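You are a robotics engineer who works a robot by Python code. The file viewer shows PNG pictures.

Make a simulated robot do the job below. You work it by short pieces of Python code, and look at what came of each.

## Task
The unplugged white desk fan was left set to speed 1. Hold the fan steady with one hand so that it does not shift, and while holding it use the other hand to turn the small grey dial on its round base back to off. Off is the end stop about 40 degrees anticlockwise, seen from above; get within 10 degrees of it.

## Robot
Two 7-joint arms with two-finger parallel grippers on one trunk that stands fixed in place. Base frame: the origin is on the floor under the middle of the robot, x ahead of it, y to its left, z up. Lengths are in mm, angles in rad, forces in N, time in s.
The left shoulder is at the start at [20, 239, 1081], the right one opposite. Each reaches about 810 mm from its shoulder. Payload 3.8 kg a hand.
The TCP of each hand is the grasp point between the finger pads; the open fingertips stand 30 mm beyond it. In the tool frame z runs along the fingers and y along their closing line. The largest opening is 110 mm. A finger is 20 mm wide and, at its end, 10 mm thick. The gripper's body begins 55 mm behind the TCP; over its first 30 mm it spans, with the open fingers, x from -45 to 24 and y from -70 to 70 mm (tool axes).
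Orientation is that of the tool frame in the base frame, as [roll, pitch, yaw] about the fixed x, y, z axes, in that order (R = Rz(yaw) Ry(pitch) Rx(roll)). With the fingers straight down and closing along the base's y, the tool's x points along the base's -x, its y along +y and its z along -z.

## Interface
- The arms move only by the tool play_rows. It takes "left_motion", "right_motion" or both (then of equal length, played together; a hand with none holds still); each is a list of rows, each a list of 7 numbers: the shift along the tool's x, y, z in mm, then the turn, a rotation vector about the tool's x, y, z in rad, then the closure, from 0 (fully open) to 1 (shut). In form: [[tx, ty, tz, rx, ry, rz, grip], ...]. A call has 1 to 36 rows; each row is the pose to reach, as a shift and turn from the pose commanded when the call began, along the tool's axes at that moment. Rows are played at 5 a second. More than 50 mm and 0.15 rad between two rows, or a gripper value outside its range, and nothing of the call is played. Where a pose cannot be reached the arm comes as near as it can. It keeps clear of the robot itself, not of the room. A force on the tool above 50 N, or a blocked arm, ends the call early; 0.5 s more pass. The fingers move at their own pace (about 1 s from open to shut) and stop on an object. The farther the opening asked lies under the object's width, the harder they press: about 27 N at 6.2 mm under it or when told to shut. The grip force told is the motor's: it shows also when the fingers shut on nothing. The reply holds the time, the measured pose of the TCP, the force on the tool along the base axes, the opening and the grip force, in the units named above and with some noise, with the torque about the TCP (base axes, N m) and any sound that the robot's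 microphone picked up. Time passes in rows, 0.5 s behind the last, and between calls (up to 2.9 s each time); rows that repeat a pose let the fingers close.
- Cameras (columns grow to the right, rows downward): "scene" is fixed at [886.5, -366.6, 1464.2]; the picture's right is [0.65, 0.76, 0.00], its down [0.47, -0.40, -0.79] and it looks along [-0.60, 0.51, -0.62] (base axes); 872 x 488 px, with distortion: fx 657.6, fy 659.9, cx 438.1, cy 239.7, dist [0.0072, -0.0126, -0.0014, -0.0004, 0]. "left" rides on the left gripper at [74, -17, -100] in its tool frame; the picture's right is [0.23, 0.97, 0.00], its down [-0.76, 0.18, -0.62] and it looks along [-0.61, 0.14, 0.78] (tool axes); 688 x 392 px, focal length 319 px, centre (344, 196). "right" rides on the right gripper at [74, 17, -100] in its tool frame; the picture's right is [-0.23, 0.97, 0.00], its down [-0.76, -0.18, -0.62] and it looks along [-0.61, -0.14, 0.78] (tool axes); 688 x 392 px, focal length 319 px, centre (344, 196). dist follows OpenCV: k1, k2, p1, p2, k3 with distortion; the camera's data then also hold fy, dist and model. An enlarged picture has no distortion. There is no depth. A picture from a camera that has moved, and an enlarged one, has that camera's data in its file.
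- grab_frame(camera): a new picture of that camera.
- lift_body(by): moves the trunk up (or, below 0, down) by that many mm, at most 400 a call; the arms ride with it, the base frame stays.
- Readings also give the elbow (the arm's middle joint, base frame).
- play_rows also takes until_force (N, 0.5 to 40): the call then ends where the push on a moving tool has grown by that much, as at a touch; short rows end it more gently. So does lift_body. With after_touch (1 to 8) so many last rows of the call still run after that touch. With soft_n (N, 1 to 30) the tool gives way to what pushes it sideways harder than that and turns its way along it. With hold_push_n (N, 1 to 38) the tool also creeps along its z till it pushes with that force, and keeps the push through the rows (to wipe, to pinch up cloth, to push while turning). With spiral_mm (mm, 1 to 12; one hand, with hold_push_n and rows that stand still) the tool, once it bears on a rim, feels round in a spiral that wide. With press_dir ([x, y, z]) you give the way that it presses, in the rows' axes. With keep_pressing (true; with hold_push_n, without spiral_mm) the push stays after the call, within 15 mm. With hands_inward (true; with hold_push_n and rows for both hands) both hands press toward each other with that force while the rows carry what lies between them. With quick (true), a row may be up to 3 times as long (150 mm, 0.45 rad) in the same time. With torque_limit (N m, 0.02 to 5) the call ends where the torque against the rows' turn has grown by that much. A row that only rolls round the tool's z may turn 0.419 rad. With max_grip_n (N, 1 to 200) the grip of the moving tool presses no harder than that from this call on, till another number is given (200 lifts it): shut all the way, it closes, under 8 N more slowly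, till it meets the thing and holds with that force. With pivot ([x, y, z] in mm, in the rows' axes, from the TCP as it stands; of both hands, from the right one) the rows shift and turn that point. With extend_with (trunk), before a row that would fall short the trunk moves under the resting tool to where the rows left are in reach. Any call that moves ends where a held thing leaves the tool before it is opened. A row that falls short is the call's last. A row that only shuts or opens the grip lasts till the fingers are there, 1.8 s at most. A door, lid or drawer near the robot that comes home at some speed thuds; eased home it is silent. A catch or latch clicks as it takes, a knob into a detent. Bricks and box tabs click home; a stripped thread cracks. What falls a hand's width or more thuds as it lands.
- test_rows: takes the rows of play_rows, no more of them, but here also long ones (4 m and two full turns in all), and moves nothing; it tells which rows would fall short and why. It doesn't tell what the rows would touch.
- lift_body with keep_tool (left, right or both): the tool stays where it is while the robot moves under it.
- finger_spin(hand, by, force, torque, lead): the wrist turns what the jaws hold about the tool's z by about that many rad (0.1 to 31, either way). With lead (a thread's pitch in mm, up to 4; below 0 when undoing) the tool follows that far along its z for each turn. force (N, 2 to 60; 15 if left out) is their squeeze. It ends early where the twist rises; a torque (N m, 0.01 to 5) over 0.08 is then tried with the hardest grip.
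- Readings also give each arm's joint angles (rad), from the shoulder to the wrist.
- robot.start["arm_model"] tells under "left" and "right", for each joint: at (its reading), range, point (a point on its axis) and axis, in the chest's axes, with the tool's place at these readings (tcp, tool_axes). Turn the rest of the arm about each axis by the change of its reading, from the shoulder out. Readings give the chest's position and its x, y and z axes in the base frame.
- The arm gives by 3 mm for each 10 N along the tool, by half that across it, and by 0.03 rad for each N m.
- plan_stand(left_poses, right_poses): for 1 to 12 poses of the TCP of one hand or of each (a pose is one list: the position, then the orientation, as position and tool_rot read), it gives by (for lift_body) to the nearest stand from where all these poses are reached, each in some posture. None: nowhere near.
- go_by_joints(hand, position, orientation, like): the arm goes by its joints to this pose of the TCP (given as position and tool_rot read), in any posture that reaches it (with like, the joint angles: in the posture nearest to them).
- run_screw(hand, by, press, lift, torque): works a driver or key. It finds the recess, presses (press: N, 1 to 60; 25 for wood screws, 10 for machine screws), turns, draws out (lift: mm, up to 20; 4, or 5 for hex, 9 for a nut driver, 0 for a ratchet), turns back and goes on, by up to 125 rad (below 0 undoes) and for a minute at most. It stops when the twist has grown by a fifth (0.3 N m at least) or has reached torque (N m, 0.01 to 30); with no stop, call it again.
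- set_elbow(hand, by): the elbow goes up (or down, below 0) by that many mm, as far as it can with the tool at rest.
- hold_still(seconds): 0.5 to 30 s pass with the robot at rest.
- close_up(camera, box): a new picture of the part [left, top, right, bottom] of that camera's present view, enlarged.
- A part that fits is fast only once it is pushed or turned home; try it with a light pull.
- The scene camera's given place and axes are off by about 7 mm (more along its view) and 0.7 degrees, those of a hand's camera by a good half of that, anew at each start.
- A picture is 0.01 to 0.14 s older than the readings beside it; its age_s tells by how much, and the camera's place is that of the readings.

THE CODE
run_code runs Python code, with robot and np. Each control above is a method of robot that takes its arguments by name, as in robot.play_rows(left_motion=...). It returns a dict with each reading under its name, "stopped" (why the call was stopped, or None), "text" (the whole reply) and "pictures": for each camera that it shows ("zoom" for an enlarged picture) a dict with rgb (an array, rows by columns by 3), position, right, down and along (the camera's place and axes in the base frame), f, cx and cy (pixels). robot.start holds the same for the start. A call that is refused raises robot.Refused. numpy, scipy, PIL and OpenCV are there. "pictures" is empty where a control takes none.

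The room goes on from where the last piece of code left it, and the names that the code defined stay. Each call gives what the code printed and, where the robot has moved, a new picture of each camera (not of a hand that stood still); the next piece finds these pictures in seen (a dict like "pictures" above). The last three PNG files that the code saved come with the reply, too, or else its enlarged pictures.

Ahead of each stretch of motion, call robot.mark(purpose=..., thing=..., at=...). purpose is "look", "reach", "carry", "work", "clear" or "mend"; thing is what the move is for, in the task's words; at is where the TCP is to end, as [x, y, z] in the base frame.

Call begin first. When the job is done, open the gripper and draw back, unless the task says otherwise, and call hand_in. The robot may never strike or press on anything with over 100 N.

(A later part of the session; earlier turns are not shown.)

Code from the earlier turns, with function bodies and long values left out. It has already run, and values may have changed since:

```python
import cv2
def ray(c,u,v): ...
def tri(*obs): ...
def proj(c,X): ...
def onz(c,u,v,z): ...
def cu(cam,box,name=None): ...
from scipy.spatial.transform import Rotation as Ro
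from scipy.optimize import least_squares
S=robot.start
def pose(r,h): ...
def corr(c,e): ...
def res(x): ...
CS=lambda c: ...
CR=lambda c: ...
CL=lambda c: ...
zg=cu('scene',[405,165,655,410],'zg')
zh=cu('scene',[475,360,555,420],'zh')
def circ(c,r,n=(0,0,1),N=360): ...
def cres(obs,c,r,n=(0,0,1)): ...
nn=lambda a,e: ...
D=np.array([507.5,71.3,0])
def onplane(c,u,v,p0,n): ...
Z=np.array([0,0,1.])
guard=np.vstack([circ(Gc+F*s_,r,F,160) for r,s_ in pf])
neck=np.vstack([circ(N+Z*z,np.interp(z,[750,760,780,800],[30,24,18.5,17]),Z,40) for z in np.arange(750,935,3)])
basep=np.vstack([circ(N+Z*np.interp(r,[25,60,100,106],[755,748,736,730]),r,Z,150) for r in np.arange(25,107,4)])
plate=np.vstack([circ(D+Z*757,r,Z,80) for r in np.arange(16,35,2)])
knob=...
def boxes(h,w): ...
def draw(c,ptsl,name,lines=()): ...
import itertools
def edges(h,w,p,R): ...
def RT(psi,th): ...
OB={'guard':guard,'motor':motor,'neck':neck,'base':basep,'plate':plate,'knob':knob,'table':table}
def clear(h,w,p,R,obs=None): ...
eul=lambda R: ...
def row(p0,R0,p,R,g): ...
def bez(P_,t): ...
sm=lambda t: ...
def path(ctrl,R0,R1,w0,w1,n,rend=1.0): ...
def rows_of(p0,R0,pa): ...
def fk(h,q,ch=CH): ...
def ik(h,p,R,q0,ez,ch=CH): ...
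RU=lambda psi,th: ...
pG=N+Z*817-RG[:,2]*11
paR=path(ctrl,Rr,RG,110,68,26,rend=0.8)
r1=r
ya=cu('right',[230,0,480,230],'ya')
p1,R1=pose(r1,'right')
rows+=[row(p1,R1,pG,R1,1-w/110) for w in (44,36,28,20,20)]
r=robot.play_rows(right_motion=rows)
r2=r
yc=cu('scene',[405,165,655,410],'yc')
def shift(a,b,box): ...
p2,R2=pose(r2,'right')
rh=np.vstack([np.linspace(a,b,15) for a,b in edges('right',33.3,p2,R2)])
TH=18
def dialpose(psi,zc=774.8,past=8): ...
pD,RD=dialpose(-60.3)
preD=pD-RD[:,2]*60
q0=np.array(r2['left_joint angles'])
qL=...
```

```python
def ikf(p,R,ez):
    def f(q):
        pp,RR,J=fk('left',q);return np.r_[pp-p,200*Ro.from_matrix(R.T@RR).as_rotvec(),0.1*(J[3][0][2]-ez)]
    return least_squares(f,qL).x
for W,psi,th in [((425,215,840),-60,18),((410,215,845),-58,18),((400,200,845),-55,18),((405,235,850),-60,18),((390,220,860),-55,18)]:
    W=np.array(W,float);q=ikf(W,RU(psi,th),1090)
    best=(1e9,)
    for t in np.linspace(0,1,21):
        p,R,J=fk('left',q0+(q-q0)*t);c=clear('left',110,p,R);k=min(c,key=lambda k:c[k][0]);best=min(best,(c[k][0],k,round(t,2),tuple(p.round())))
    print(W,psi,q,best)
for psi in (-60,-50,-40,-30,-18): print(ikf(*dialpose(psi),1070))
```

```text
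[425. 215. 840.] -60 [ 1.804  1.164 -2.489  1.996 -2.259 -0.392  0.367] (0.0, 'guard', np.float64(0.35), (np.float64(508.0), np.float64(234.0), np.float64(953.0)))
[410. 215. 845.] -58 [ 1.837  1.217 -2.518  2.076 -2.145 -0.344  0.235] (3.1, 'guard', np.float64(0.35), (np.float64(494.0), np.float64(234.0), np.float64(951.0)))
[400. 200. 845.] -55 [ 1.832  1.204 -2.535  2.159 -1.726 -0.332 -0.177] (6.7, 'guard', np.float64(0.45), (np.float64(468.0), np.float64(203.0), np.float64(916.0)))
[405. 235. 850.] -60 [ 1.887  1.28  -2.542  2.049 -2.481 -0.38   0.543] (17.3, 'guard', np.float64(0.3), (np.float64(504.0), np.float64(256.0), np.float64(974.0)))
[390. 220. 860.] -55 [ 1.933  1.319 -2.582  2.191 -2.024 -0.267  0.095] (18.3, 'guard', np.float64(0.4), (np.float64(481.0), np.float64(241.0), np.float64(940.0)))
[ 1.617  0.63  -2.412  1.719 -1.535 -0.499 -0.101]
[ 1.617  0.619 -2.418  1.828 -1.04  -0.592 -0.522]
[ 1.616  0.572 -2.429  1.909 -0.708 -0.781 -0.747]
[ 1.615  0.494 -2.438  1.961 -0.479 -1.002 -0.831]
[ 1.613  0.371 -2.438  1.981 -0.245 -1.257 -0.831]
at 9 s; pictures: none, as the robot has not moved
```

```python
def track(h,q,pa):
    q=q.copy();out=[]
    for p,R,w in pa:
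        for it in range(8):
            pp,RR,J=fk(h,q);Jm=np.array([np.r_[np.cross(a,pp-o)/1000,a] for o,a in J]).T
            e=np.r_[(p-pp)/1000,Ro.from_matrix(R@RR.T).as_rotvec()]
            q+=0.6*Jm.T@np.linalg.solve(Jm@Jm.T+1e-5*np.eye(6),e)
        out.append(q.copy())
    return out
print('check right',track('right',np.array(S['right_joint angles']),paR)[-1],r1['right_joint angles'])
pl2,Rl2=pose(r2,'left')
preD=pD-RD[:,2]*65
qE=ikf(preD,RD,1080);print(qE)
for W,psi,th in [((405,205,900),-60,50),((410,190,880),-60,45),((420,185,870),-60,40),((400,200,900),-70,50)]:
    W=np.array(W,float);RW=RU(psi,th)
    pa=path([pl2,(pl2+W)/2+[-12,10,0],W],Rl2,RW,110,36,18)
    b0=min((min(v[0] for v in clear('left',w,p,R).values()),i) for i,(p,R,w) in enumerate(pa))
    qW=track('left',q0,pa)[-1];print(W,psi,th,'rows clear',b0,qW,fk('left',qW)[2][3][0])
    for t in np.linspace(0,1,6):
        p,R,J=fk('left',qW+(qE-qW)*t);c=clear('left',36,p,R);k=min(c,key=lambda k:c[k][0]);print('    ',p,R[:,2],k,c[k])
```

```text
check right [ 0.887  0.295 -0.86   0.927 -0.904  1.095 -1.578] [0.969, 0.342, -1.086, 0.915, -0.667, 1.033, -1.669]
[ 1.67   0.853 -2.415  1.862 -1.755 -0.439 -0.004]
[405. 205. 900.] -60 50 rows clear (98.3, 17) [ 1.225  1.244 -1.296  2.205 -1.606  0.898 -0.132] [ 145.602  534.557 1042.828]
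     [404.999 205.001 900.004] [ 0.321 -0.557 -0.766] guard (98.3, 'cam')
     [427.047 169.761 879.805] [ 0.358 -0.656 -0.665] guard (68.5, 'f2')
     [443.642 144.167 859.518] [ 0.395 -0.723 -0.566] guard (49.7, 'f2')
     [455.447 130.066 840.163] [ 0.43  -0.768 -0.475] guard (45.0, 'f2')
     [463.351 128.642 823.909] [ 0.457 -0.8   -0.389] knob (45.9, 'f2')
     [468.23  140.148 813.667] [ 0.471 -0.826 -0.309] plate (44.2, 'f1')
[410. 190. 880.] -60 45 rows clear (91.9, 15) [ 1.144  1.226 -1.31   2.195 -1.673  0.757 -0.136] [ 147.227  532.005 1030.097]
     [409.999 190.002 880.004] [ 0.354 -0.612 -0.707] guard (92.7, 'f2')
     [427.03  158.509 864.107] [ 0.378 -0.695 -0.611] guard (67.9, 'f2')
     [440.314 136.212 848.078] [ 0.404 -0.751 -0.523] guard (53.2, 'f2')
     [450.882 125.008 832.823] [ 0.43  -0.786 -0.444] guard (49.9, 'f2')
     [459.883 126.195 820.384] [ 0.454 -0.809 -0.373] knob (42.8, 'f2')
     [468.23  140.148 813.667] [ 0.471 -0.826 -0.309] plate (44.2, 'f1')
[420. 185. 870.] -60 40 rows clear (83.1, 15) [ 1.09   1.217 -1.317  2.156 -1.661  0.631 -0.203] [ 146.589  530.787 1021.916]
     [419.999 185.002 870.004] [ 0.383 -0.663 -0.643] guard (84.2, 'f2')
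     [434.234 156.399 856.104] [ 0.406 -0.725 -0.556] guard (63.3, 'f2')
     [444.961 135.871 842.203] [ 0.426 -0.767 -0.48 ] guard (52.1, 'f2')
     [453.356 125.46  829.157] [ 0.445 -0.794 -0.414] guard (50.3, 'f2')
     [460.752 126.67  818.774] [ 0.461 -0.812 -0.358] knob (41.8, 'f2')
     [468.23  140.148 813.667] [ 0.471 -0.826 -0.309] plate (44.2, 'f1')
[400. 200. 900.] -70 50 rows clear (95.9, 11) [ 1.227  1.221 -1.289  2.148 -1.444  0.939 -0.391] [ 152.187  531.445 1040.959]
     [400.    200.002 900.004] [ 0.22  -0.604 -0.766] guard (96.4, 'cam')
     [427.655 168.49  877.631] [ 0.3   -0.675 -0.674] guard (67.1, 'f2')
     [448.125 145.609 856.193] [ 0.373 -0.723 -0.582] guard (47.9, 'f2')
     [461.408 132.731 837.097] [ 0.43  -0.758 -0.49 ] guard (44.2, 'f2')
     [467.899 130.78  822.24 ] [ 0.465 -0.791 -0.398] knob (45.7, 'f2')
     [468.23  140.148 813.667] [ 0.471 -0.826 -0.309] plate (44.2, 'f1')
at 9 s; pictures: none, as the robot has not moved
```

```python
W=np.array([398.,228,895]);RW=RU(-60,46)
pa=path([pl2,(pl2+W)/2+[-12,12,0],W],Rl2,RW,110,36,20)
b0=min((min(v[0] for v in clear('left',w,p,R).values()),i) for i,(p,R,w) in enumerate(pa));print(b0)
rowsL=rows_of(pl2,Rl2,pa);A=np.array(rowsL);print(np.linalg.norm(np.diff(A[:,3:6],axis=0),axis=1).max())
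def jsim(qW):
    m=1e9
    for t in np.linspace(0,1,9):
        p,R,J=fk('left',qW+(qE-qW)*t);c=clear('left',36,p,R);k=min(c,key=lambda k:c[k][0]);print('    ',p,R[:,2],k,c[k]);m=min(m,c[k][0])
    return m
m=jsim(track('left',q0,pa)[-1])
tt=robot.test_rows(left_motion=rowsL)['text'];print(tt)
if m>40 and b0[0]>60 and tt.startswith('every'):
    robot.mark(purpose='reach',thing='small grey dial',at=[float(v) for v in pD])
    r=robot.play_rows(left_motion=rowsL);print(r['text']);r3=r
    jsim(np.array(r3['left_joint angles']))
```

```text
(104.7, 4)
0.13571819988745534
     [398.    228.001 895.003] [ 0.347 -0.602 -0.719] guard (119.0, 'f2')
     [415.405 205.975 882.992] [ 0.379 -0.653 -0.656] guard (95.6, 'f2')
     [429.974 185.965 870.926] [ 0.408 -0.692 -0.595] guard (76.9, 'f2')
     [441.757 168.589 858.92 ] [ 0.433 -0.723 -0.538] guard (62.8, 'f2')
     [450.932 154.46  847.244] [ 0.453 -0.748 -0.485] guard (54.4, 'f2')
     [457.79 144.15 836.31] [ 0.468 -0.769 -0.436] guard (51.5, 'f2')
     [462.696 138.131 826.646] [ 0.477 -0.788 -0.39 ] guard (51.3, 'f2')
     [466.048 136.741 818.871] [ 0.478 -0.806 -0.348] plate (46.7, 'f2')
     [468.23  140.148 813.667] [ 0.471 -0.826 -0.309] plate (44.2, 'f1')
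every row is in reach
t: 13.5
left_position: [397.9, 228.7, 895.9]
left_tool_rot: [3.136, -0.768, -1.047]
left_ft_force: [-0.1, 0.1, 0.1]
left_torque: [-0.01, 0.0, -0.01]
left_gripper_width: 35.0
left_gripper_force: 0.0
left_joint angles: [1.363, 1.353, -1.517, 2.201, -1.484, 0.731, -0.298]
left_elbow: [114.8, 547.7, 1064.8]
right_position: [569.5, 37.5, 820.0]
right_tool_rot: [3.141, -1.434, 1.521]
right_ft_force: [0.1, 0.3, -0.2]
right_torque: [0.02, -0.04, -0.03]
right_gripper_width: 33.3
right_gripper_force: 26.9
right_joint angles: [0.988, 0.187, -1.094, 0.785, -0.693, 0.988, -1.691]
right_elbow: [294.8, -275.9, 919.1]
left joints allow a turn about the tool's z of: [2.618, -3.316]
trunk travel left (down, up): [-178.0, 392.0]
chest position: [-0.4, 0.0, 1080.9]
chest axes: [[1.0, 0.0, 0.0], [0.0, 1.0, 0.0], [0.0, 0.0, 1.0]]
     [398.757 228.37  892.405] [ 0.342 -0.604 -0.72 ] guard (119.4, 'f2')
     [416.45  209.373 880.559] [ 0.378 -0.646 -0.663] guard (97.8, 'f2')
     [431.417 192.1   868.71 ] [ 0.41  -0.68  -0.608] guard (80.2, 'f2')
     [443.654 176.861 857.071] [ 0.438 -0.707 -0.555] guard (67.0, 'f2')
     [453.23  163.951 845.938] [ 0.461 -0.732 -0.502] guard (59.0, 'f2')
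     [460.277 153.633 835.655] [ 0.476 -0.754 -0.452] guard (55.2, 'f2')
     [464.975 146.127 826.599] [ 0.484 -0.777 -0.402] guard (53.7, 'f2')
     [467.545 141.596 819.147] [ 0.483 -0.801 -0.355] plate (49.0, 'f1')
     [468.23  140.148 813.667] [ 0.471 -0.826 -0.309] plate (44.2, 'f1')
at 13 s; pictures: scene, left
```

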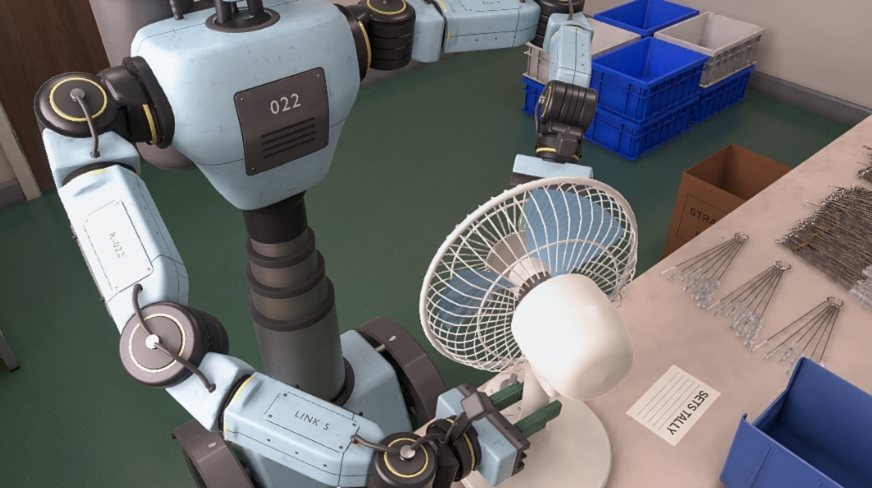

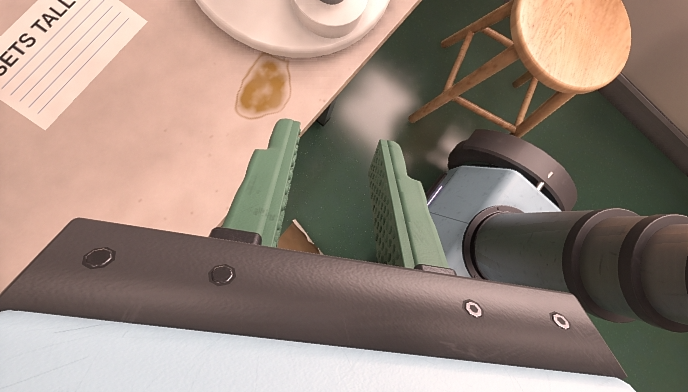

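```python
robot.mark(purpose='reach',thing='small grey dial',at=[float(v) for v in pD])
r=robot.go_by_joints(hand='left',position=[float(v) for v in preD],orientation=[float(v) for v in eul(RD)],like=[float(v) for v in qE]);print(r['text']);r4=r
```

```text
t: 15.5
left_position: [468.1, 140.8, 814.2]
left_tool_rot: [-3.141, -1.258, -1.055]
left_ft_force: [-0.1, -0.1, -1.0]
left_torque: [-0.02, 0.0, 0.01]
left_gripper_width: 35.0
left_gripper_force: 0.1
left_joint angles: [1.634, 0.871, -2.367, 1.855, -1.798, -0.412, 0.017]
left_elbow: [241.5, 471.7, 1072.8]
right_position: [569.5, 37.5, 820.0]
right_tool_rot: [3.139, -1.434, 1.521]
right_ft_force: [-0.7, 0.0, 0.5]
right_torque: [-0.07, 0.02, -0.1]
right_gripper_width: 33.3
right_gripper_force: 26.3
right_joint angles: [0.99, 0.188, -1.101, 0.787, -0.686, 0.984, -1.693]
right_elbow: [294.8, -275.9, 919.1]
trunk travel left (down, up): [-178.0, 392.0]
chest position: [-0.5, 0.1, 1080.6]
chest axes: [[1.0, 0.0, 0.0001], [0.0, 1.0, -0.0001], [-0.0001, 0.0001, 1.0]]
at 16 s; pictures: scene, left
```

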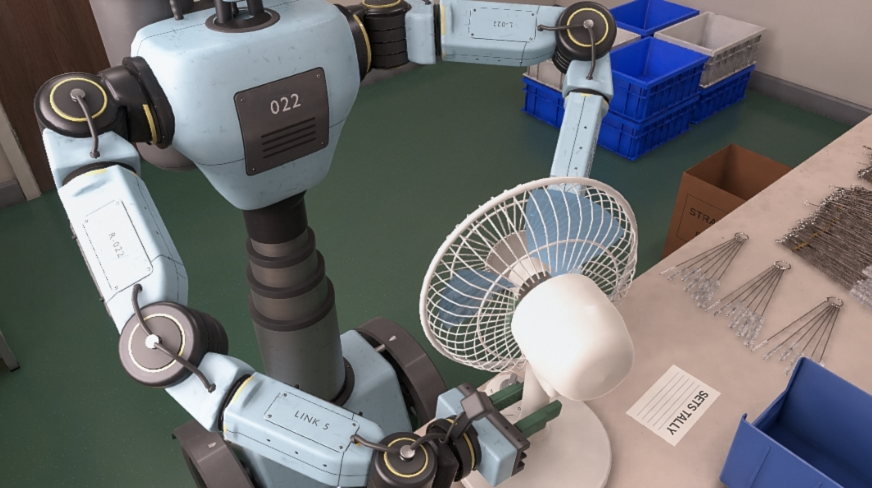

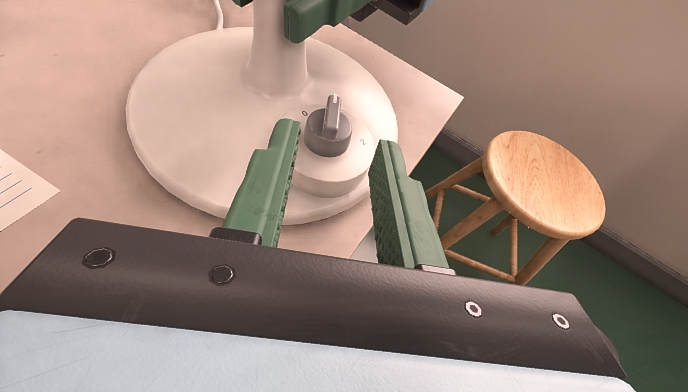

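```python
p4,R4=pose(r4,'left');P4=dict(seen)
xa=cu('left',[260,80,420,200],'xa')
def ridge(a,Dc=None):
    Dc=D if Dc is None else Dc
    u=np.array([np.cos(np.radians(a)),np.sin(np.radians(a)),0]);v=np.array([-u[1],u[0],0])
    C=list(itertools.product((-14.5,14.5),(-4.2,4.2),(772.5,783.5)));f=lambda c:Dc+u*c[0]+v*c[1]+Z*c[2]
    return [(f(a),f(b)) for a,b in itertools.combinations(C,2) if sum(x!=y for x,y in zip(a,b))==1]
draw(CL(xa),[(plate,(255,0,255)),(knob,(0,0,255))],'m3',edges('left',35,p4,R4)[:24]+ridge(-60.3))
xb=cu('left',[290,85,380,165],'xb')
```

```text
at 16 s; pictures: xa.png, m3.png, xb.png
```

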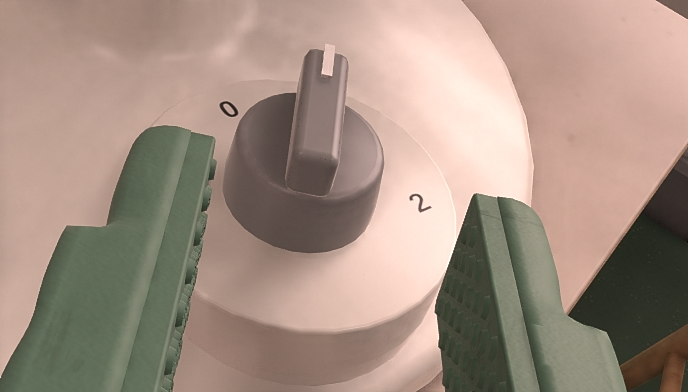

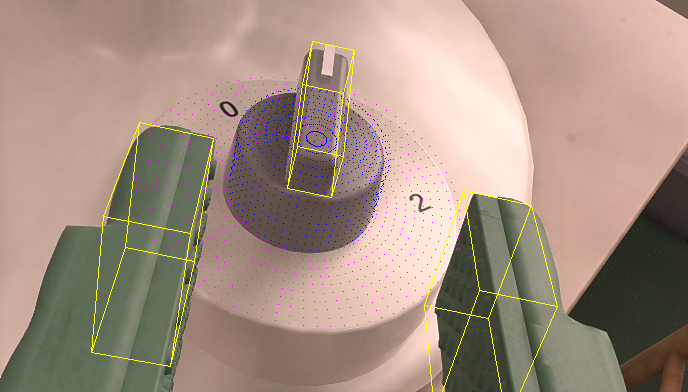

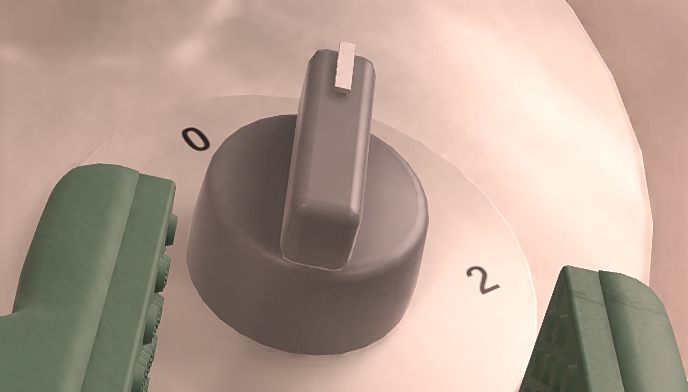

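```python
print(onz(CL(xb),347,42,784),onz(CL(xb),343,88,784),onz(CL(xb),329,208,783),onz(CL(xb),196,139,757.3),onz(CL(xb),483,281,757.1))
D=np.array([507.5,71.3,0])-RD[:,1]*0.6
pD,RD=dialpose(-60.3,zc=775.0)
rows=[row(p4,R4,p4+(pD-p4)*(0.5*i/10+0.5*sm(i/10)),R4,1-35/110) for i in range(1,11)]
tt=robot.test_rows(left_motion=rows+[row(p4,R4,*dialpose(a),.9) for a in range(-55,-9,5)])['text'];print(tt)
if tt.startswith('every'):
    robot.mark(purpose='reach',thing='small grey dial',at=[float(v) for v in pD])
    r=robot.play_rows(left_motion=rows,until_force=8);print(r['text']);r5=r
    p5,R5=pose(r5,'left');print(pD,p5)
    xc=cu('left',[260,90,420,230],'xc')
    draw(CL(xc),[(plate,(255,0,255)),(knob,(0,0,255))],'m3',edges('left',35,p5,R5)[:24]+ridge(-60.3))
```

```text
[515.104  59.516 784.   ] [510.524  67.095 784.   ] [500.285  84.622 783.   ] [532.773  63.52  757.3  ] [487.281  55.809 757.1  ]
every row is in reach
t: 18.6
left_position: [500.7, 86.2, 793.8]
left_tool_rot: [-3.141, -1.256, -1.055]
left_ft_force: [-0.7, 0.2, -0.1]
left_torque: [0.01, 0.0, 0.0]
left_gripper_width: 35.0
left_gripper_force: 0.1
left_joint angles: [1.44, 0.742, -2.129, 1.712, -1.749, -0.305, -0.038]
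left_elbow: [269.9, 437.3, 1030.2]
right_position: [569.5, 37.5, 820.0]
right_tool_rot: [3.139, -1.434, 1.521]
right_ft_force: [-1.1, 0.5, 1.1]
right_torque: [0.0, 0.03, -0.12]
right_gripper_width: 33.3
right_gripper_force: 26.6
right_joint angles: [0.991, 0.194, -1.103, 0.801, -0.688, 0.977, -1.684]
right_elbow: [295.8, -274.2, 913.7]
left joints allow a turn about the tool's z of: [3.84, -2.967]
trunk travel left (down, up): [-178.0, 392.0]
chest position: [-0.1, -0.1, 1079.0]
chest axes: [[1.0, 0.0, 0.0], [0.0, 1.0, 0.0001], [0.0, -0.0001, 1.0]]
[499.38   86.748 793.781] [500.7  86.2 793.8]
at 19 s; pictures: scene, left, xc.png, m3.png
```

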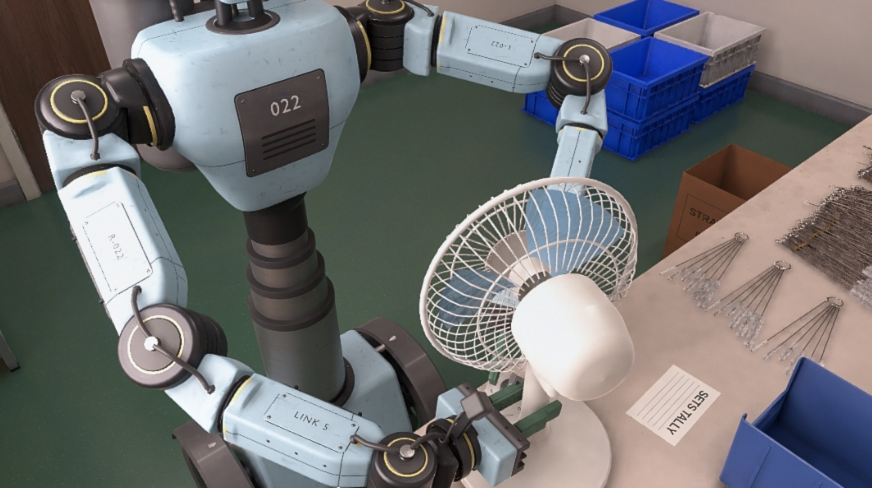

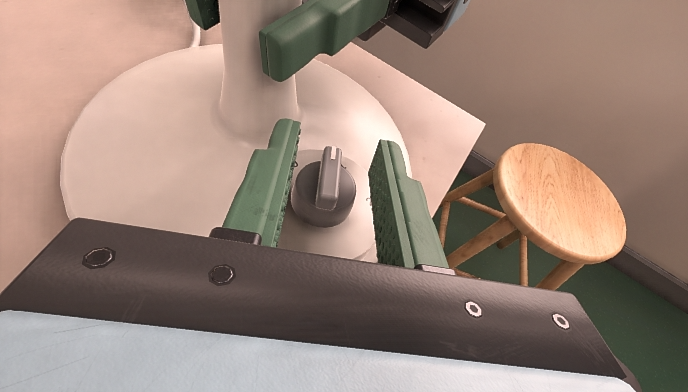

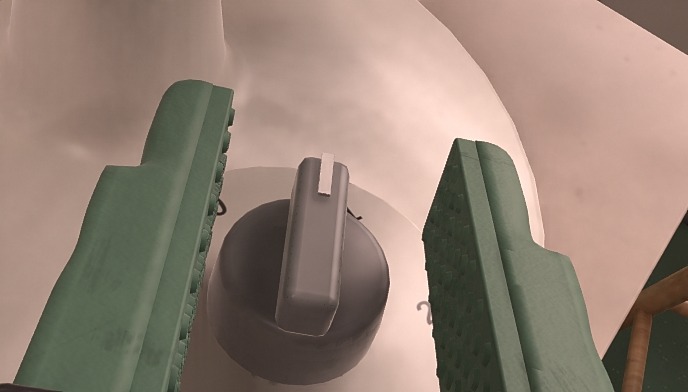

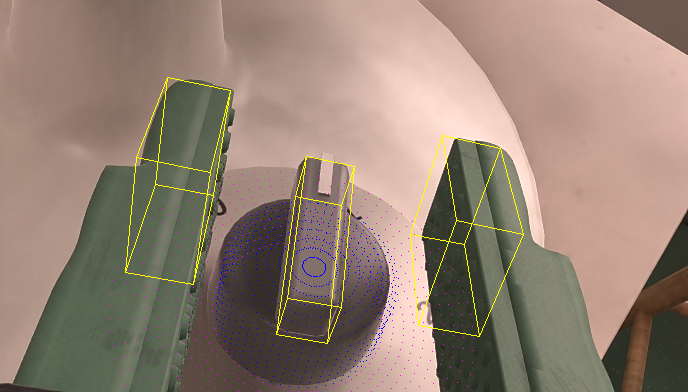

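```python
robot.mark(purpose='reach',thing='small grey dial',at=[float(v) for v in p5])
r=robot.play_rows(left_motion=[[0,0,0,0,0,0,g] for g in (0.8,0.9,1,1,1)],max_grip_n=20);print(r['text']);r6=r
p6,R6=pose(r6,'left')
xd=cu('left',[260,90,420,230],'xd')
print(onz(CL(xc),327,153,784),onz(CL(xc),324,193,784),onz(CL(xc),312,297,783))
```

```text
t: 20.6
left_position: [500.6, 87.5, 793.7]
left_tool_rot: [3.141, -1.252, -1.048]
left_ft_force: [2.5, 1.6, 0.9]
left_mean force: [0.75, 0.46, 0.03]
left_torque: [0.02, -0.02, 0.05]
left_gripper_width: 9.1
left_gripper_force: 16.2
left_joint angles: [1.438, 0.745, -2.122, 1.714, -1.738, -0.297, -0.049]
left_elbow: [269.1, 438.2, 1031.4]
right_position: [569.5, 37.5, 820.0]
right_tool_rot: [3.141, -1.434, 1.52]
right_ft_force: [-0.6, 0.1, -0.5]
right_mean force: [-0.76, 0.16, 0.39]
right_torque: [-0.02, -0.02, -0.05]
right_gripper_width: 33.3
right_gripper_force: 27.0
right_joint angles: [0.991, 0.194, -1.101, 0.799, -0.688, 0.979, -1.686]
right_elbow: [295.8, -274.2, 913.7]
left joints allow a turn about the tool's z of: [3.84, -2.967]
trunk travel left (down, up): [-178.0, 392.0]
chest position: [-0.1, 0.0, 1079.0]
chest axes: [[1.0, 0.0, 0.0], [0.0, 1.0, -0.0001], [0.0, 0.0001, 1.0]]
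[516.391  58.362 784.   ] [511.775  65.915 784.   ] [501.764  83.262 783.   ]
at 21 s; pictures: scene, left, xd.png
```

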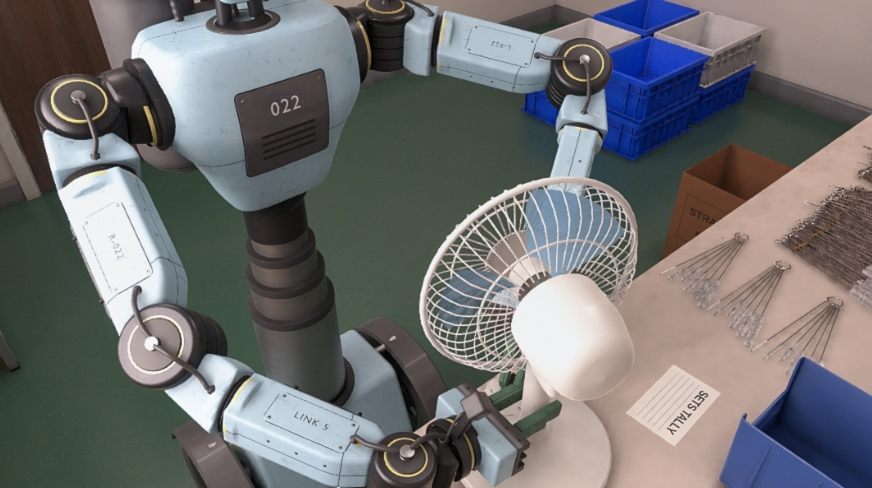

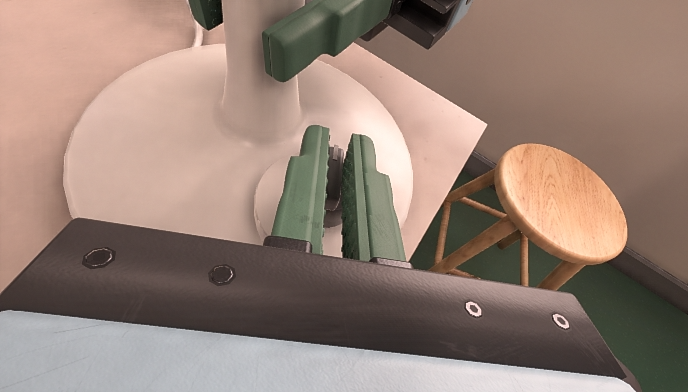

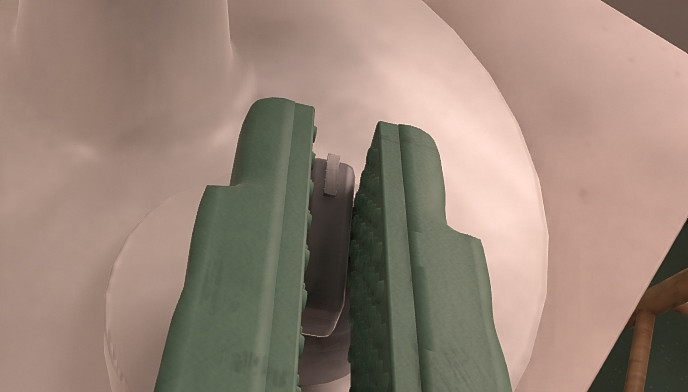

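```python
hd=R6[:,2]*[1,1,0];hd/=np.linalg.norm(hd)
piv=R6.T@(17.2*hd-15*Z);ax=R6.T@Z;print(piv,ax)
angs=[1,3,6,9.5,13,16.5,20,23.5,27,30,32.5,34.5,36,37.2,38.2,39.1,40]
pend=p6+17.2*hd-Ro.from_rotvec(Z*np.radians(40)).apply(17.2*hd)
robot.mark(purpose='work',thing='small grey dial',at=[float(v) for v in pend])
r=robot.play_rows(left_motion=[[0,0,0,*map(float,ax*np.radians(a)),1] for a in angs],pivot=[float(v) for v in piv],torque_limit=0.45);print(r['text']);r7=r
p7,R7=pose(r7,'left');print(pend,np.degrees(Ro.from_matrix(R7@R6.T).as_rotvec()))
xe=cu('left',[250,90,430,240],'xe')
xf=cu('scene',[470,350,560,420],'xf')
xg=cu('right',[200,150,340,270],'xg')
```

```text
[-8.853 -0.002 21.035] [ 0.95   0.    -0.313]
t: 24.3
left_position: [492.8, 78.6, 794.6]
left_tool_rot: [-3.136, -1.256, -0.353]
left_ft_force: [2.9, 2.8, 0.4]
left_torque: [0.06, 0.09, -0.18]
left_gripper_width: 9.1
left_gripper_force: 16.4
left_joint angles: [1.393, 0.564, -2.142, 1.974, -0.335, -1.126, -1.126]
left_elbow: [294.5, 389.8, 1012.9]
right_position: [569.5, 37.5, 820.0]
right_tool_rot: [3.141, -1.434, 1.521]
right_ft_force: [0.1, -1.0, -0.3]
right_torque: [0.1, 0.02, 0.09]
right_gripper_width: 33.3
right_gripper_force: 26.7
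right_joint angles: [0.99, 0.192, -1.101, 0.796, -0.686, 0.981, -1.688]
right_elbow: [297.6, -275.2, 915.3]
left joints allow a turn about the tool's z of: [2.269, -6.283]
trunk travel left (down, up): [-178.0, 392.0]
chest position: [0.5, 0.7, 1080.6]
chest axes: [[1.0, 0.0, -0.0001], [0.0, 1.0, 0.0], [0.0001, 0.0, 1.0]]
heard: click
[493.024  78.498 793.7  ] [-0.065 -0.251 40.157]
at 24 s; pictures: scene, left, xe.png, xf.png, xg.png
```

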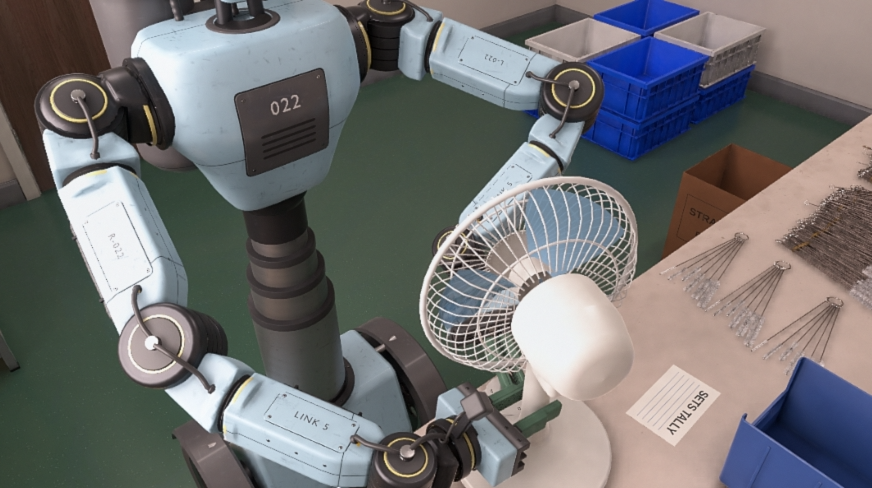

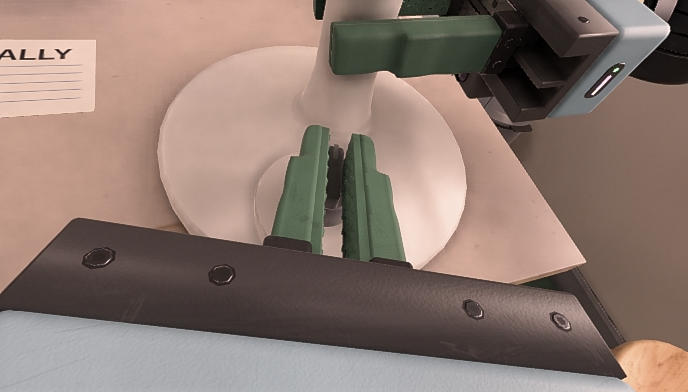

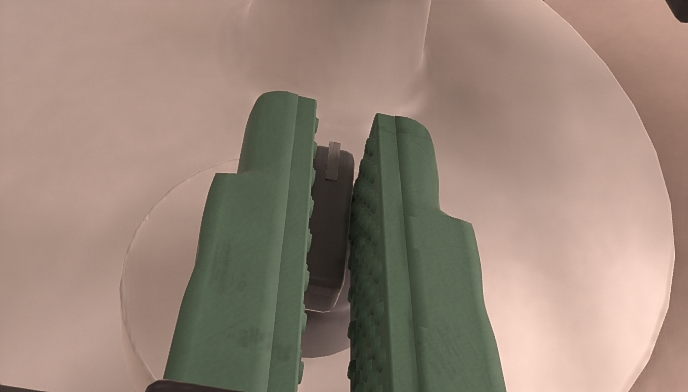

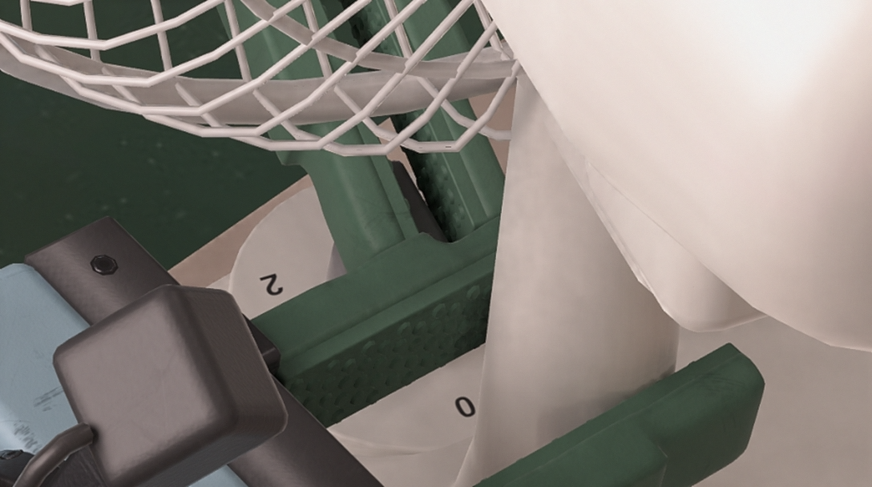

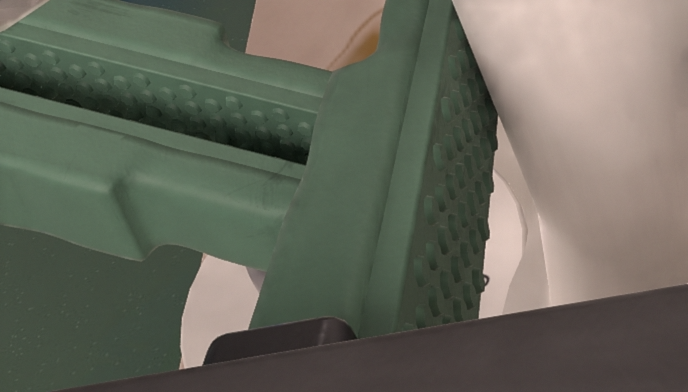

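```python
pend=p7-R7[:,2]*105+[0,15,10]
pa=[(p7,R7,22),(p7,R7,34)]+[(p7+(pend-p7)*sm(i/9),R7,34+76*min(1,i/8)) for i in range(1,10)]
for p,R,w in pa:
    c=clear('left',w,p,R);print(p,round(w),{k:c[k][0] for k in ('guard','righthand','knob')})
rows=rows_of(p7,R7,pa);tt=robot.test_rows(left_motion=rows)['text'];print(tt)
if tt.startswith('every'):
    robot.mark(purpose='clear',thing='small grey dial',at=[float(v) for v in pend])
    r=robot.play_rows(left_motion=rows);print(r['text']);r8=r
    u,v=proj(CL(robot.grab_frame(camera='left')['pictures']['left']),D+Z*772)[0]
    xh=cu('left',[int(u-45),max(0,int(v-40)),int(u+45),int(v+40)],'xh')
    draw(CL(xh),[],'m3',ridge(-20))
```

```text
[492.8  78.6 794.6] 22 {'guard': 52.9, 'righthand': 23.9, 'knob': 3.3}
[492.8  78.6 794.6] 34 {'guard': 53.3, 'righthand': 25.6, 'knob': 4.8}
[489.58   80.279 796.058] 44 {'guard': 53.4, 'righthand': 29.6, 'knob': 7.8}
[480.952  84.779 799.965] 53 {'guard': 53.1, 'righthand': 37.9, 'knob': 12.6}
[468.459  91.295 805.621] 62 {'guard': 54.5, 'righthand': 51.3, 'knob': 22.5}
[453.649  99.019 812.327] 72 {'guard': 58.9, 'righthand': 67.9, 'knob': 37.0}
[438.066 107.146 819.383] 82 {'guard': 65.9, 'righthand': 83.2, 'knob': 53.9}
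[423.255 114.87  826.089] 91 {'guard': 74.8, 'righthand': 96.3, 'knob': 70.9}
[410.763 121.385 831.745] 100 {'guard': 84.5, 'righthand': 107.9, 'knob': 85.8}
[402.134 125.885 835.652] 110 {'guard': 91.7, 'righthand': 115.9, 'knob': 96.6}
[398.914 127.565 837.11 ] 110 {'guard': 94.1, 'righthand': 119.4, 'knob': 100.0}
every row is in reach
t: 27.4
left_position: [398.4, 126.3, 836.9]
left_tool_rot: [3.124, -1.259, -0.339]
left_ft_force: [0.3, 0.6, 0.2]
left_torque: [0.01, 0.01, 0.0]
left_gripper_width: 110.0
left_gripper_force: 0.0
left_joint angles: [1.358, 0.841, -2.145, 2.384, -0.44, -1.269, -1.274]
left_elbow: [245.2, 462.7, 1019.0]
right_position: [569.5, 37.5, 820.0]
right_tool_rot: [3.141, -1.434, 1.52]
right_ft_force: [0.2, -0.2, -1.0]
right_torque: [0.09, 0.0, 0.04]
right_gripper_width: 33.3
right_gripper_force: 26.7
right_joint angles: [0.988, 0.188, -1.1, 0.787, -0.686, 0.984, -1.695]
right_elbow: [294.5, -271.4, 916.7]
left joints allow a turn about the tool's z of: [2.094, -6.283]
trunk travel left (down, up): [-178.0, 392.0]
chest position: [0.4, 0.5, 1082.5]
chest axes: [[1.0, 0.0, 0.0], [0.0, 1.0, 0.0], [0.0, 0.0, 1.0]]
at 27 s; pictures: scene, left, xh.png, m3.png
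```

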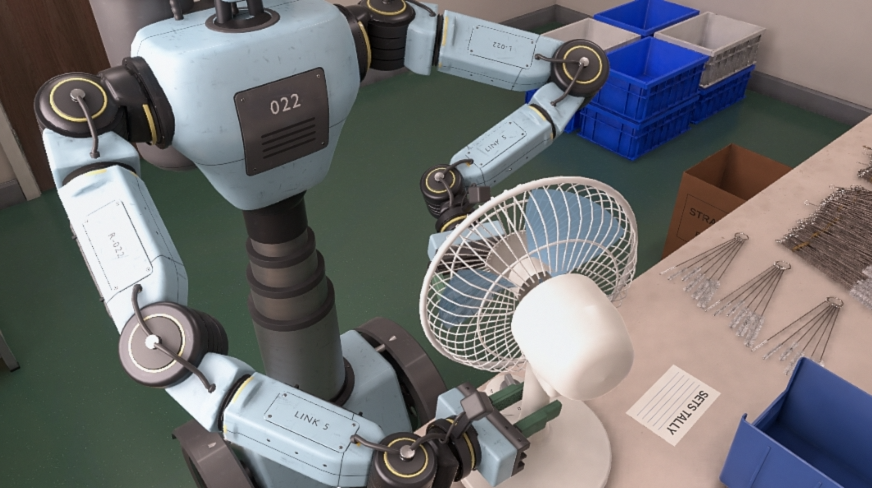

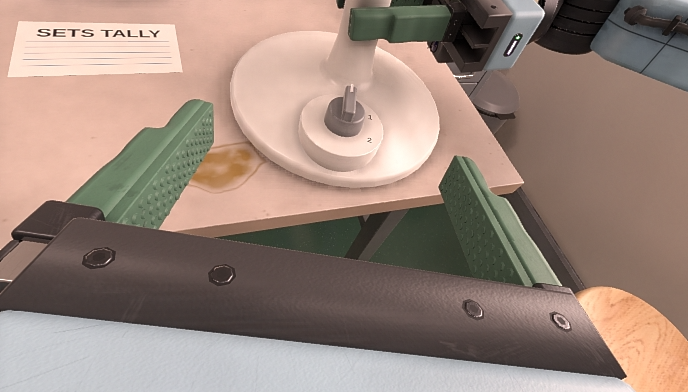

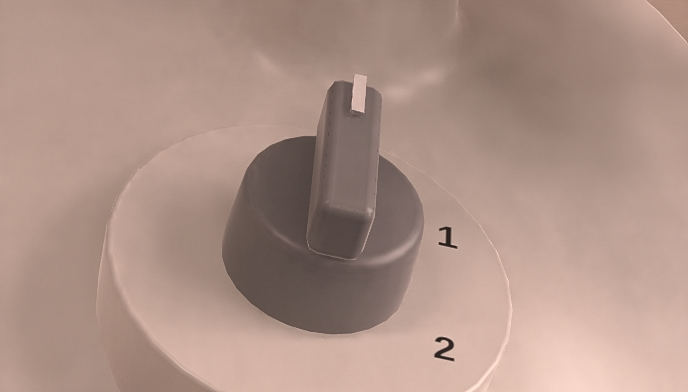

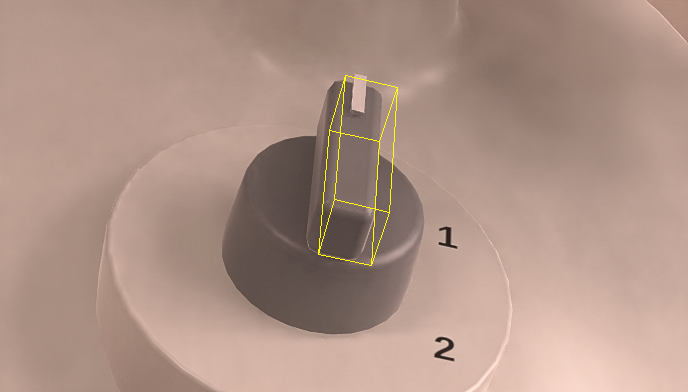

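```python
a,b=onz(CL(xh),360,75,783.8),onz(CL(xh),344,207,783.3);print('pointer',np.degrees(np.arctan2(*(a-b)[[1,0]])))
p8,R8=pose(r8,'right')
pend=p8-R8[:,2]*175+[-25,0,5]
ctrl=[p8,p8-R8[:,2]*110,pend]
pa=[(p8,R8,44),(p8,R8,58)]+[(bez(ctrl,sm(i/11)),R8,min(110,62+48*sm((i-3)/7))) for i in range(1,12)]
OB.pop('righthand');m=1e9
for p,R,w in pa:
    c=clear('right',w,p,R);print(p,round(w),{k:c[k][0] for k in ('guard','neck','knob')});m=min(m,c['guard'][0],c['knob'][0])
rows=rows_of(p8,R8,pa);tt=robot.test_rows(right_motion=rows)['text'];print(tt)
if tt.startswith('every') and m>12:
    robot.mark(purpose='clear',thing='white desk fan',at=[float(v) for v in pend])
    r=robot.play_rows(right_motion=rows);print(r['text']);r9=r
    wh=cu('scene',[475,360,555,420],'wh');wg=cu('scene',[405,165,655,410])
    print(shift(zg,wg,(380,10,660,200)),shift(zh,wh,(180,220,300,440)))
    u,v=proj(CR(robot.grab_frame(camera='right')['pictures']['right']),D+Z*772)[0]
    wi=cu('right',[int(u-45),max(0,int(v-40)),int(u+45),int(v+40)],'wi')
```

```text
pointer -21.417420955293974
[569.5  37.5 820. ] 44 {'guard': 16.6, 'neck': 3.6, 'knob': 37.9}
[569.5  37.5 820. ] 58 {'guard': 16.6, 'neck': 10.6, 'knob': 35.2}
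[569.227  32.455 820.698] 62 {'guard': 18.4, 'neck': 12.6, 'knob': 35.6}
[568.352  18.869 822.606] 62 {'guard': 19.1, 'neck': 12.8, 'knob': 39.8}
[566.699  -0.754 825.439] 62 {'guard': 19.5, 'neck': 18.9, 'knob': 50.4}
[564.084 -23.891 828.914] 65 {'guard': 22.8, 'neck': 35.8, 'knob': 67.5}
[560.425 -48.22  832.749] 72 {'guard': 29.7, 'neck': 57.4, 'knob': 88.1}
[555.814 -71.765 836.674] 81 {'guard': 39.3, 'neck': 79.7, 'knob': 109.8}
[550.557 -92.963 840.429] 91 {'guard': 50.4, 'neck': 100.3, 'knob': 130.5}
[ 545.173 -110.671  843.765] 100 {'guard': 61.0, 'neck': 117.6, 'knob': 148.3}
[ 540.356 -124.089  846.44 ] 107 {'guard': 70.3, 'neck': 130.7, 'knob': 162.2}
[ 536.9   -132.617  848.218] 110 {'guard': 76.6, 'neck': 138.8, 'knob': 171.3}
[ 535.594 -135.636  848.865] 110 {'guard': 78.8, 'neck': 141.6, 'knob': 174.4}
every row is in reach
t: 30.9
left_position: [400.0, 129.0, 835.5]
left_tool_rot: [3.124, -1.259, -0.339]
left_ft_force: [0.0, -1.1, 0.1]
left_torque: [-0.02, 0.03, 0.05]
left_gripper_width: 110.0
left_gripper_force: 0.1
left_joint angles: [1.356, 0.84, -2.145, 2.382, -0.44, -1.269, -1.272]
left_elbow: [244.0, 463.0, 1017.7]
right_position: [536.6, -134.7, 848.7]
right_tool_rot: [-3.119, -1.43, 1.501]
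right_ft_force: [-0.1, -0.3, 0.0]
right_torque: [0.01, 0.0, 0.0]
right_gripper_width: 107.9
right_gripper_force: 0.1
right_joint angles: [0.899, 0.634, -1.007, 1.14, -0.632, 1.131, -1.625]
right_elbow: [248.1, -408.6, 924.6]
right joints allow a turn about the tool's z of: [5.236, -1.571]
trunk travel left (down, up): [-178.0, 392.0]
chest position: [0.4, 0.5, 1082.5]
chest axes: [[1.0, 0.0, 0.0], [0.0, 1.0, 0.0], [0.0, 0.0, 1.0]]
((-0.08337038121214846, -0.011013435579343422), 0.972535136949133) ((-0.13594934939485626, 0.463537069188547), 0.9651331928394459)
at 31 s; pictures: scene, right, wh.png, wi.png
```

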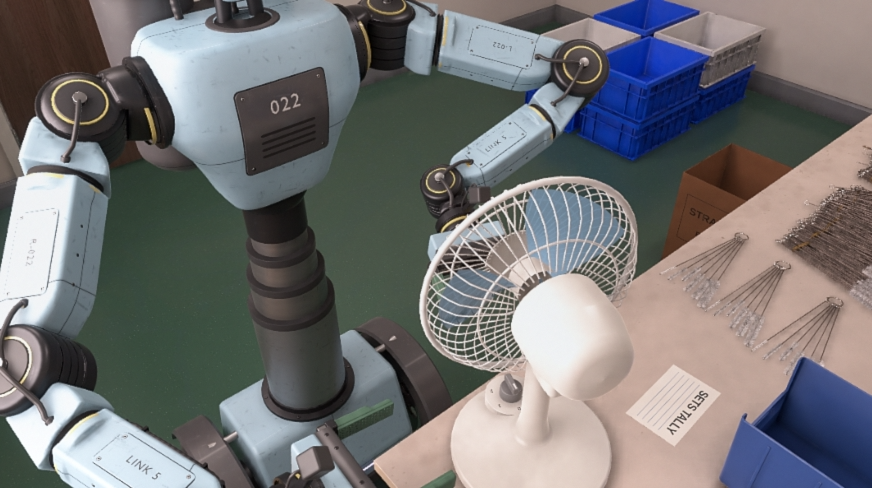

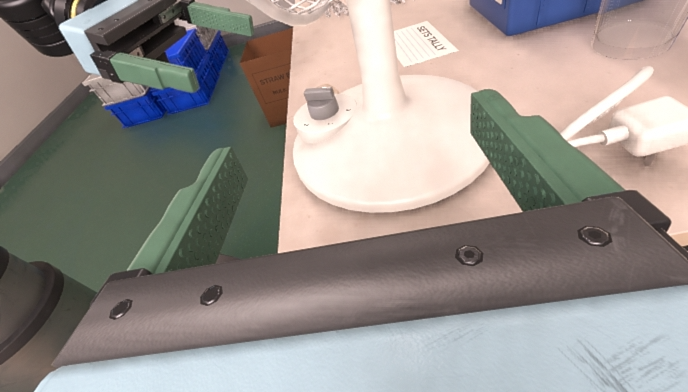

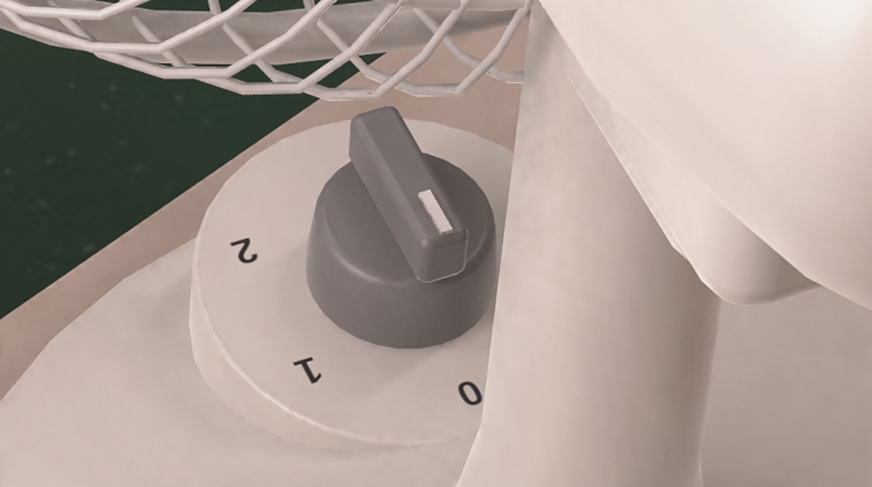

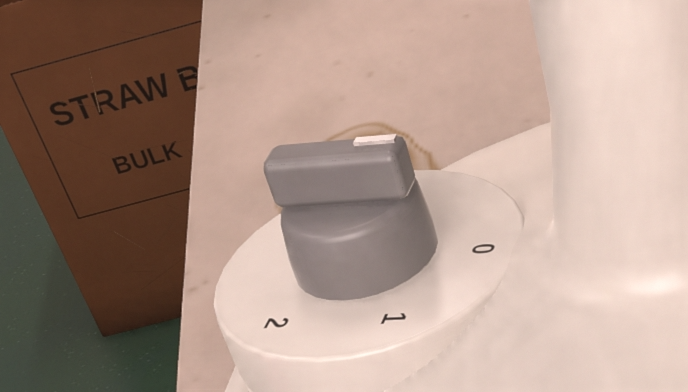

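```python
def ang(c,a,b):
    d=onz(CS(c),*a,783.8)-onz(CS(c),*b,783.3);return np.degrees(np.arctan2(d[1],d[0]))
d=onz(CS(wh),470,393,757.2)-[507.5,71.3,757.2]
print('before',ang(zh,(388,233),(431,111)),'after',ang(wh,(446,232),(373,112)),'zero mark',np.degrees(np.arctan2(d[1],d[0])))
```

```text
before -59.7599837852284 after -19.2658986323619 zero mark -19.196786776902584
at 31 s; pictures: none, as the robot has not moved
```

Request:
hand_in()

```text
Handed in.
```

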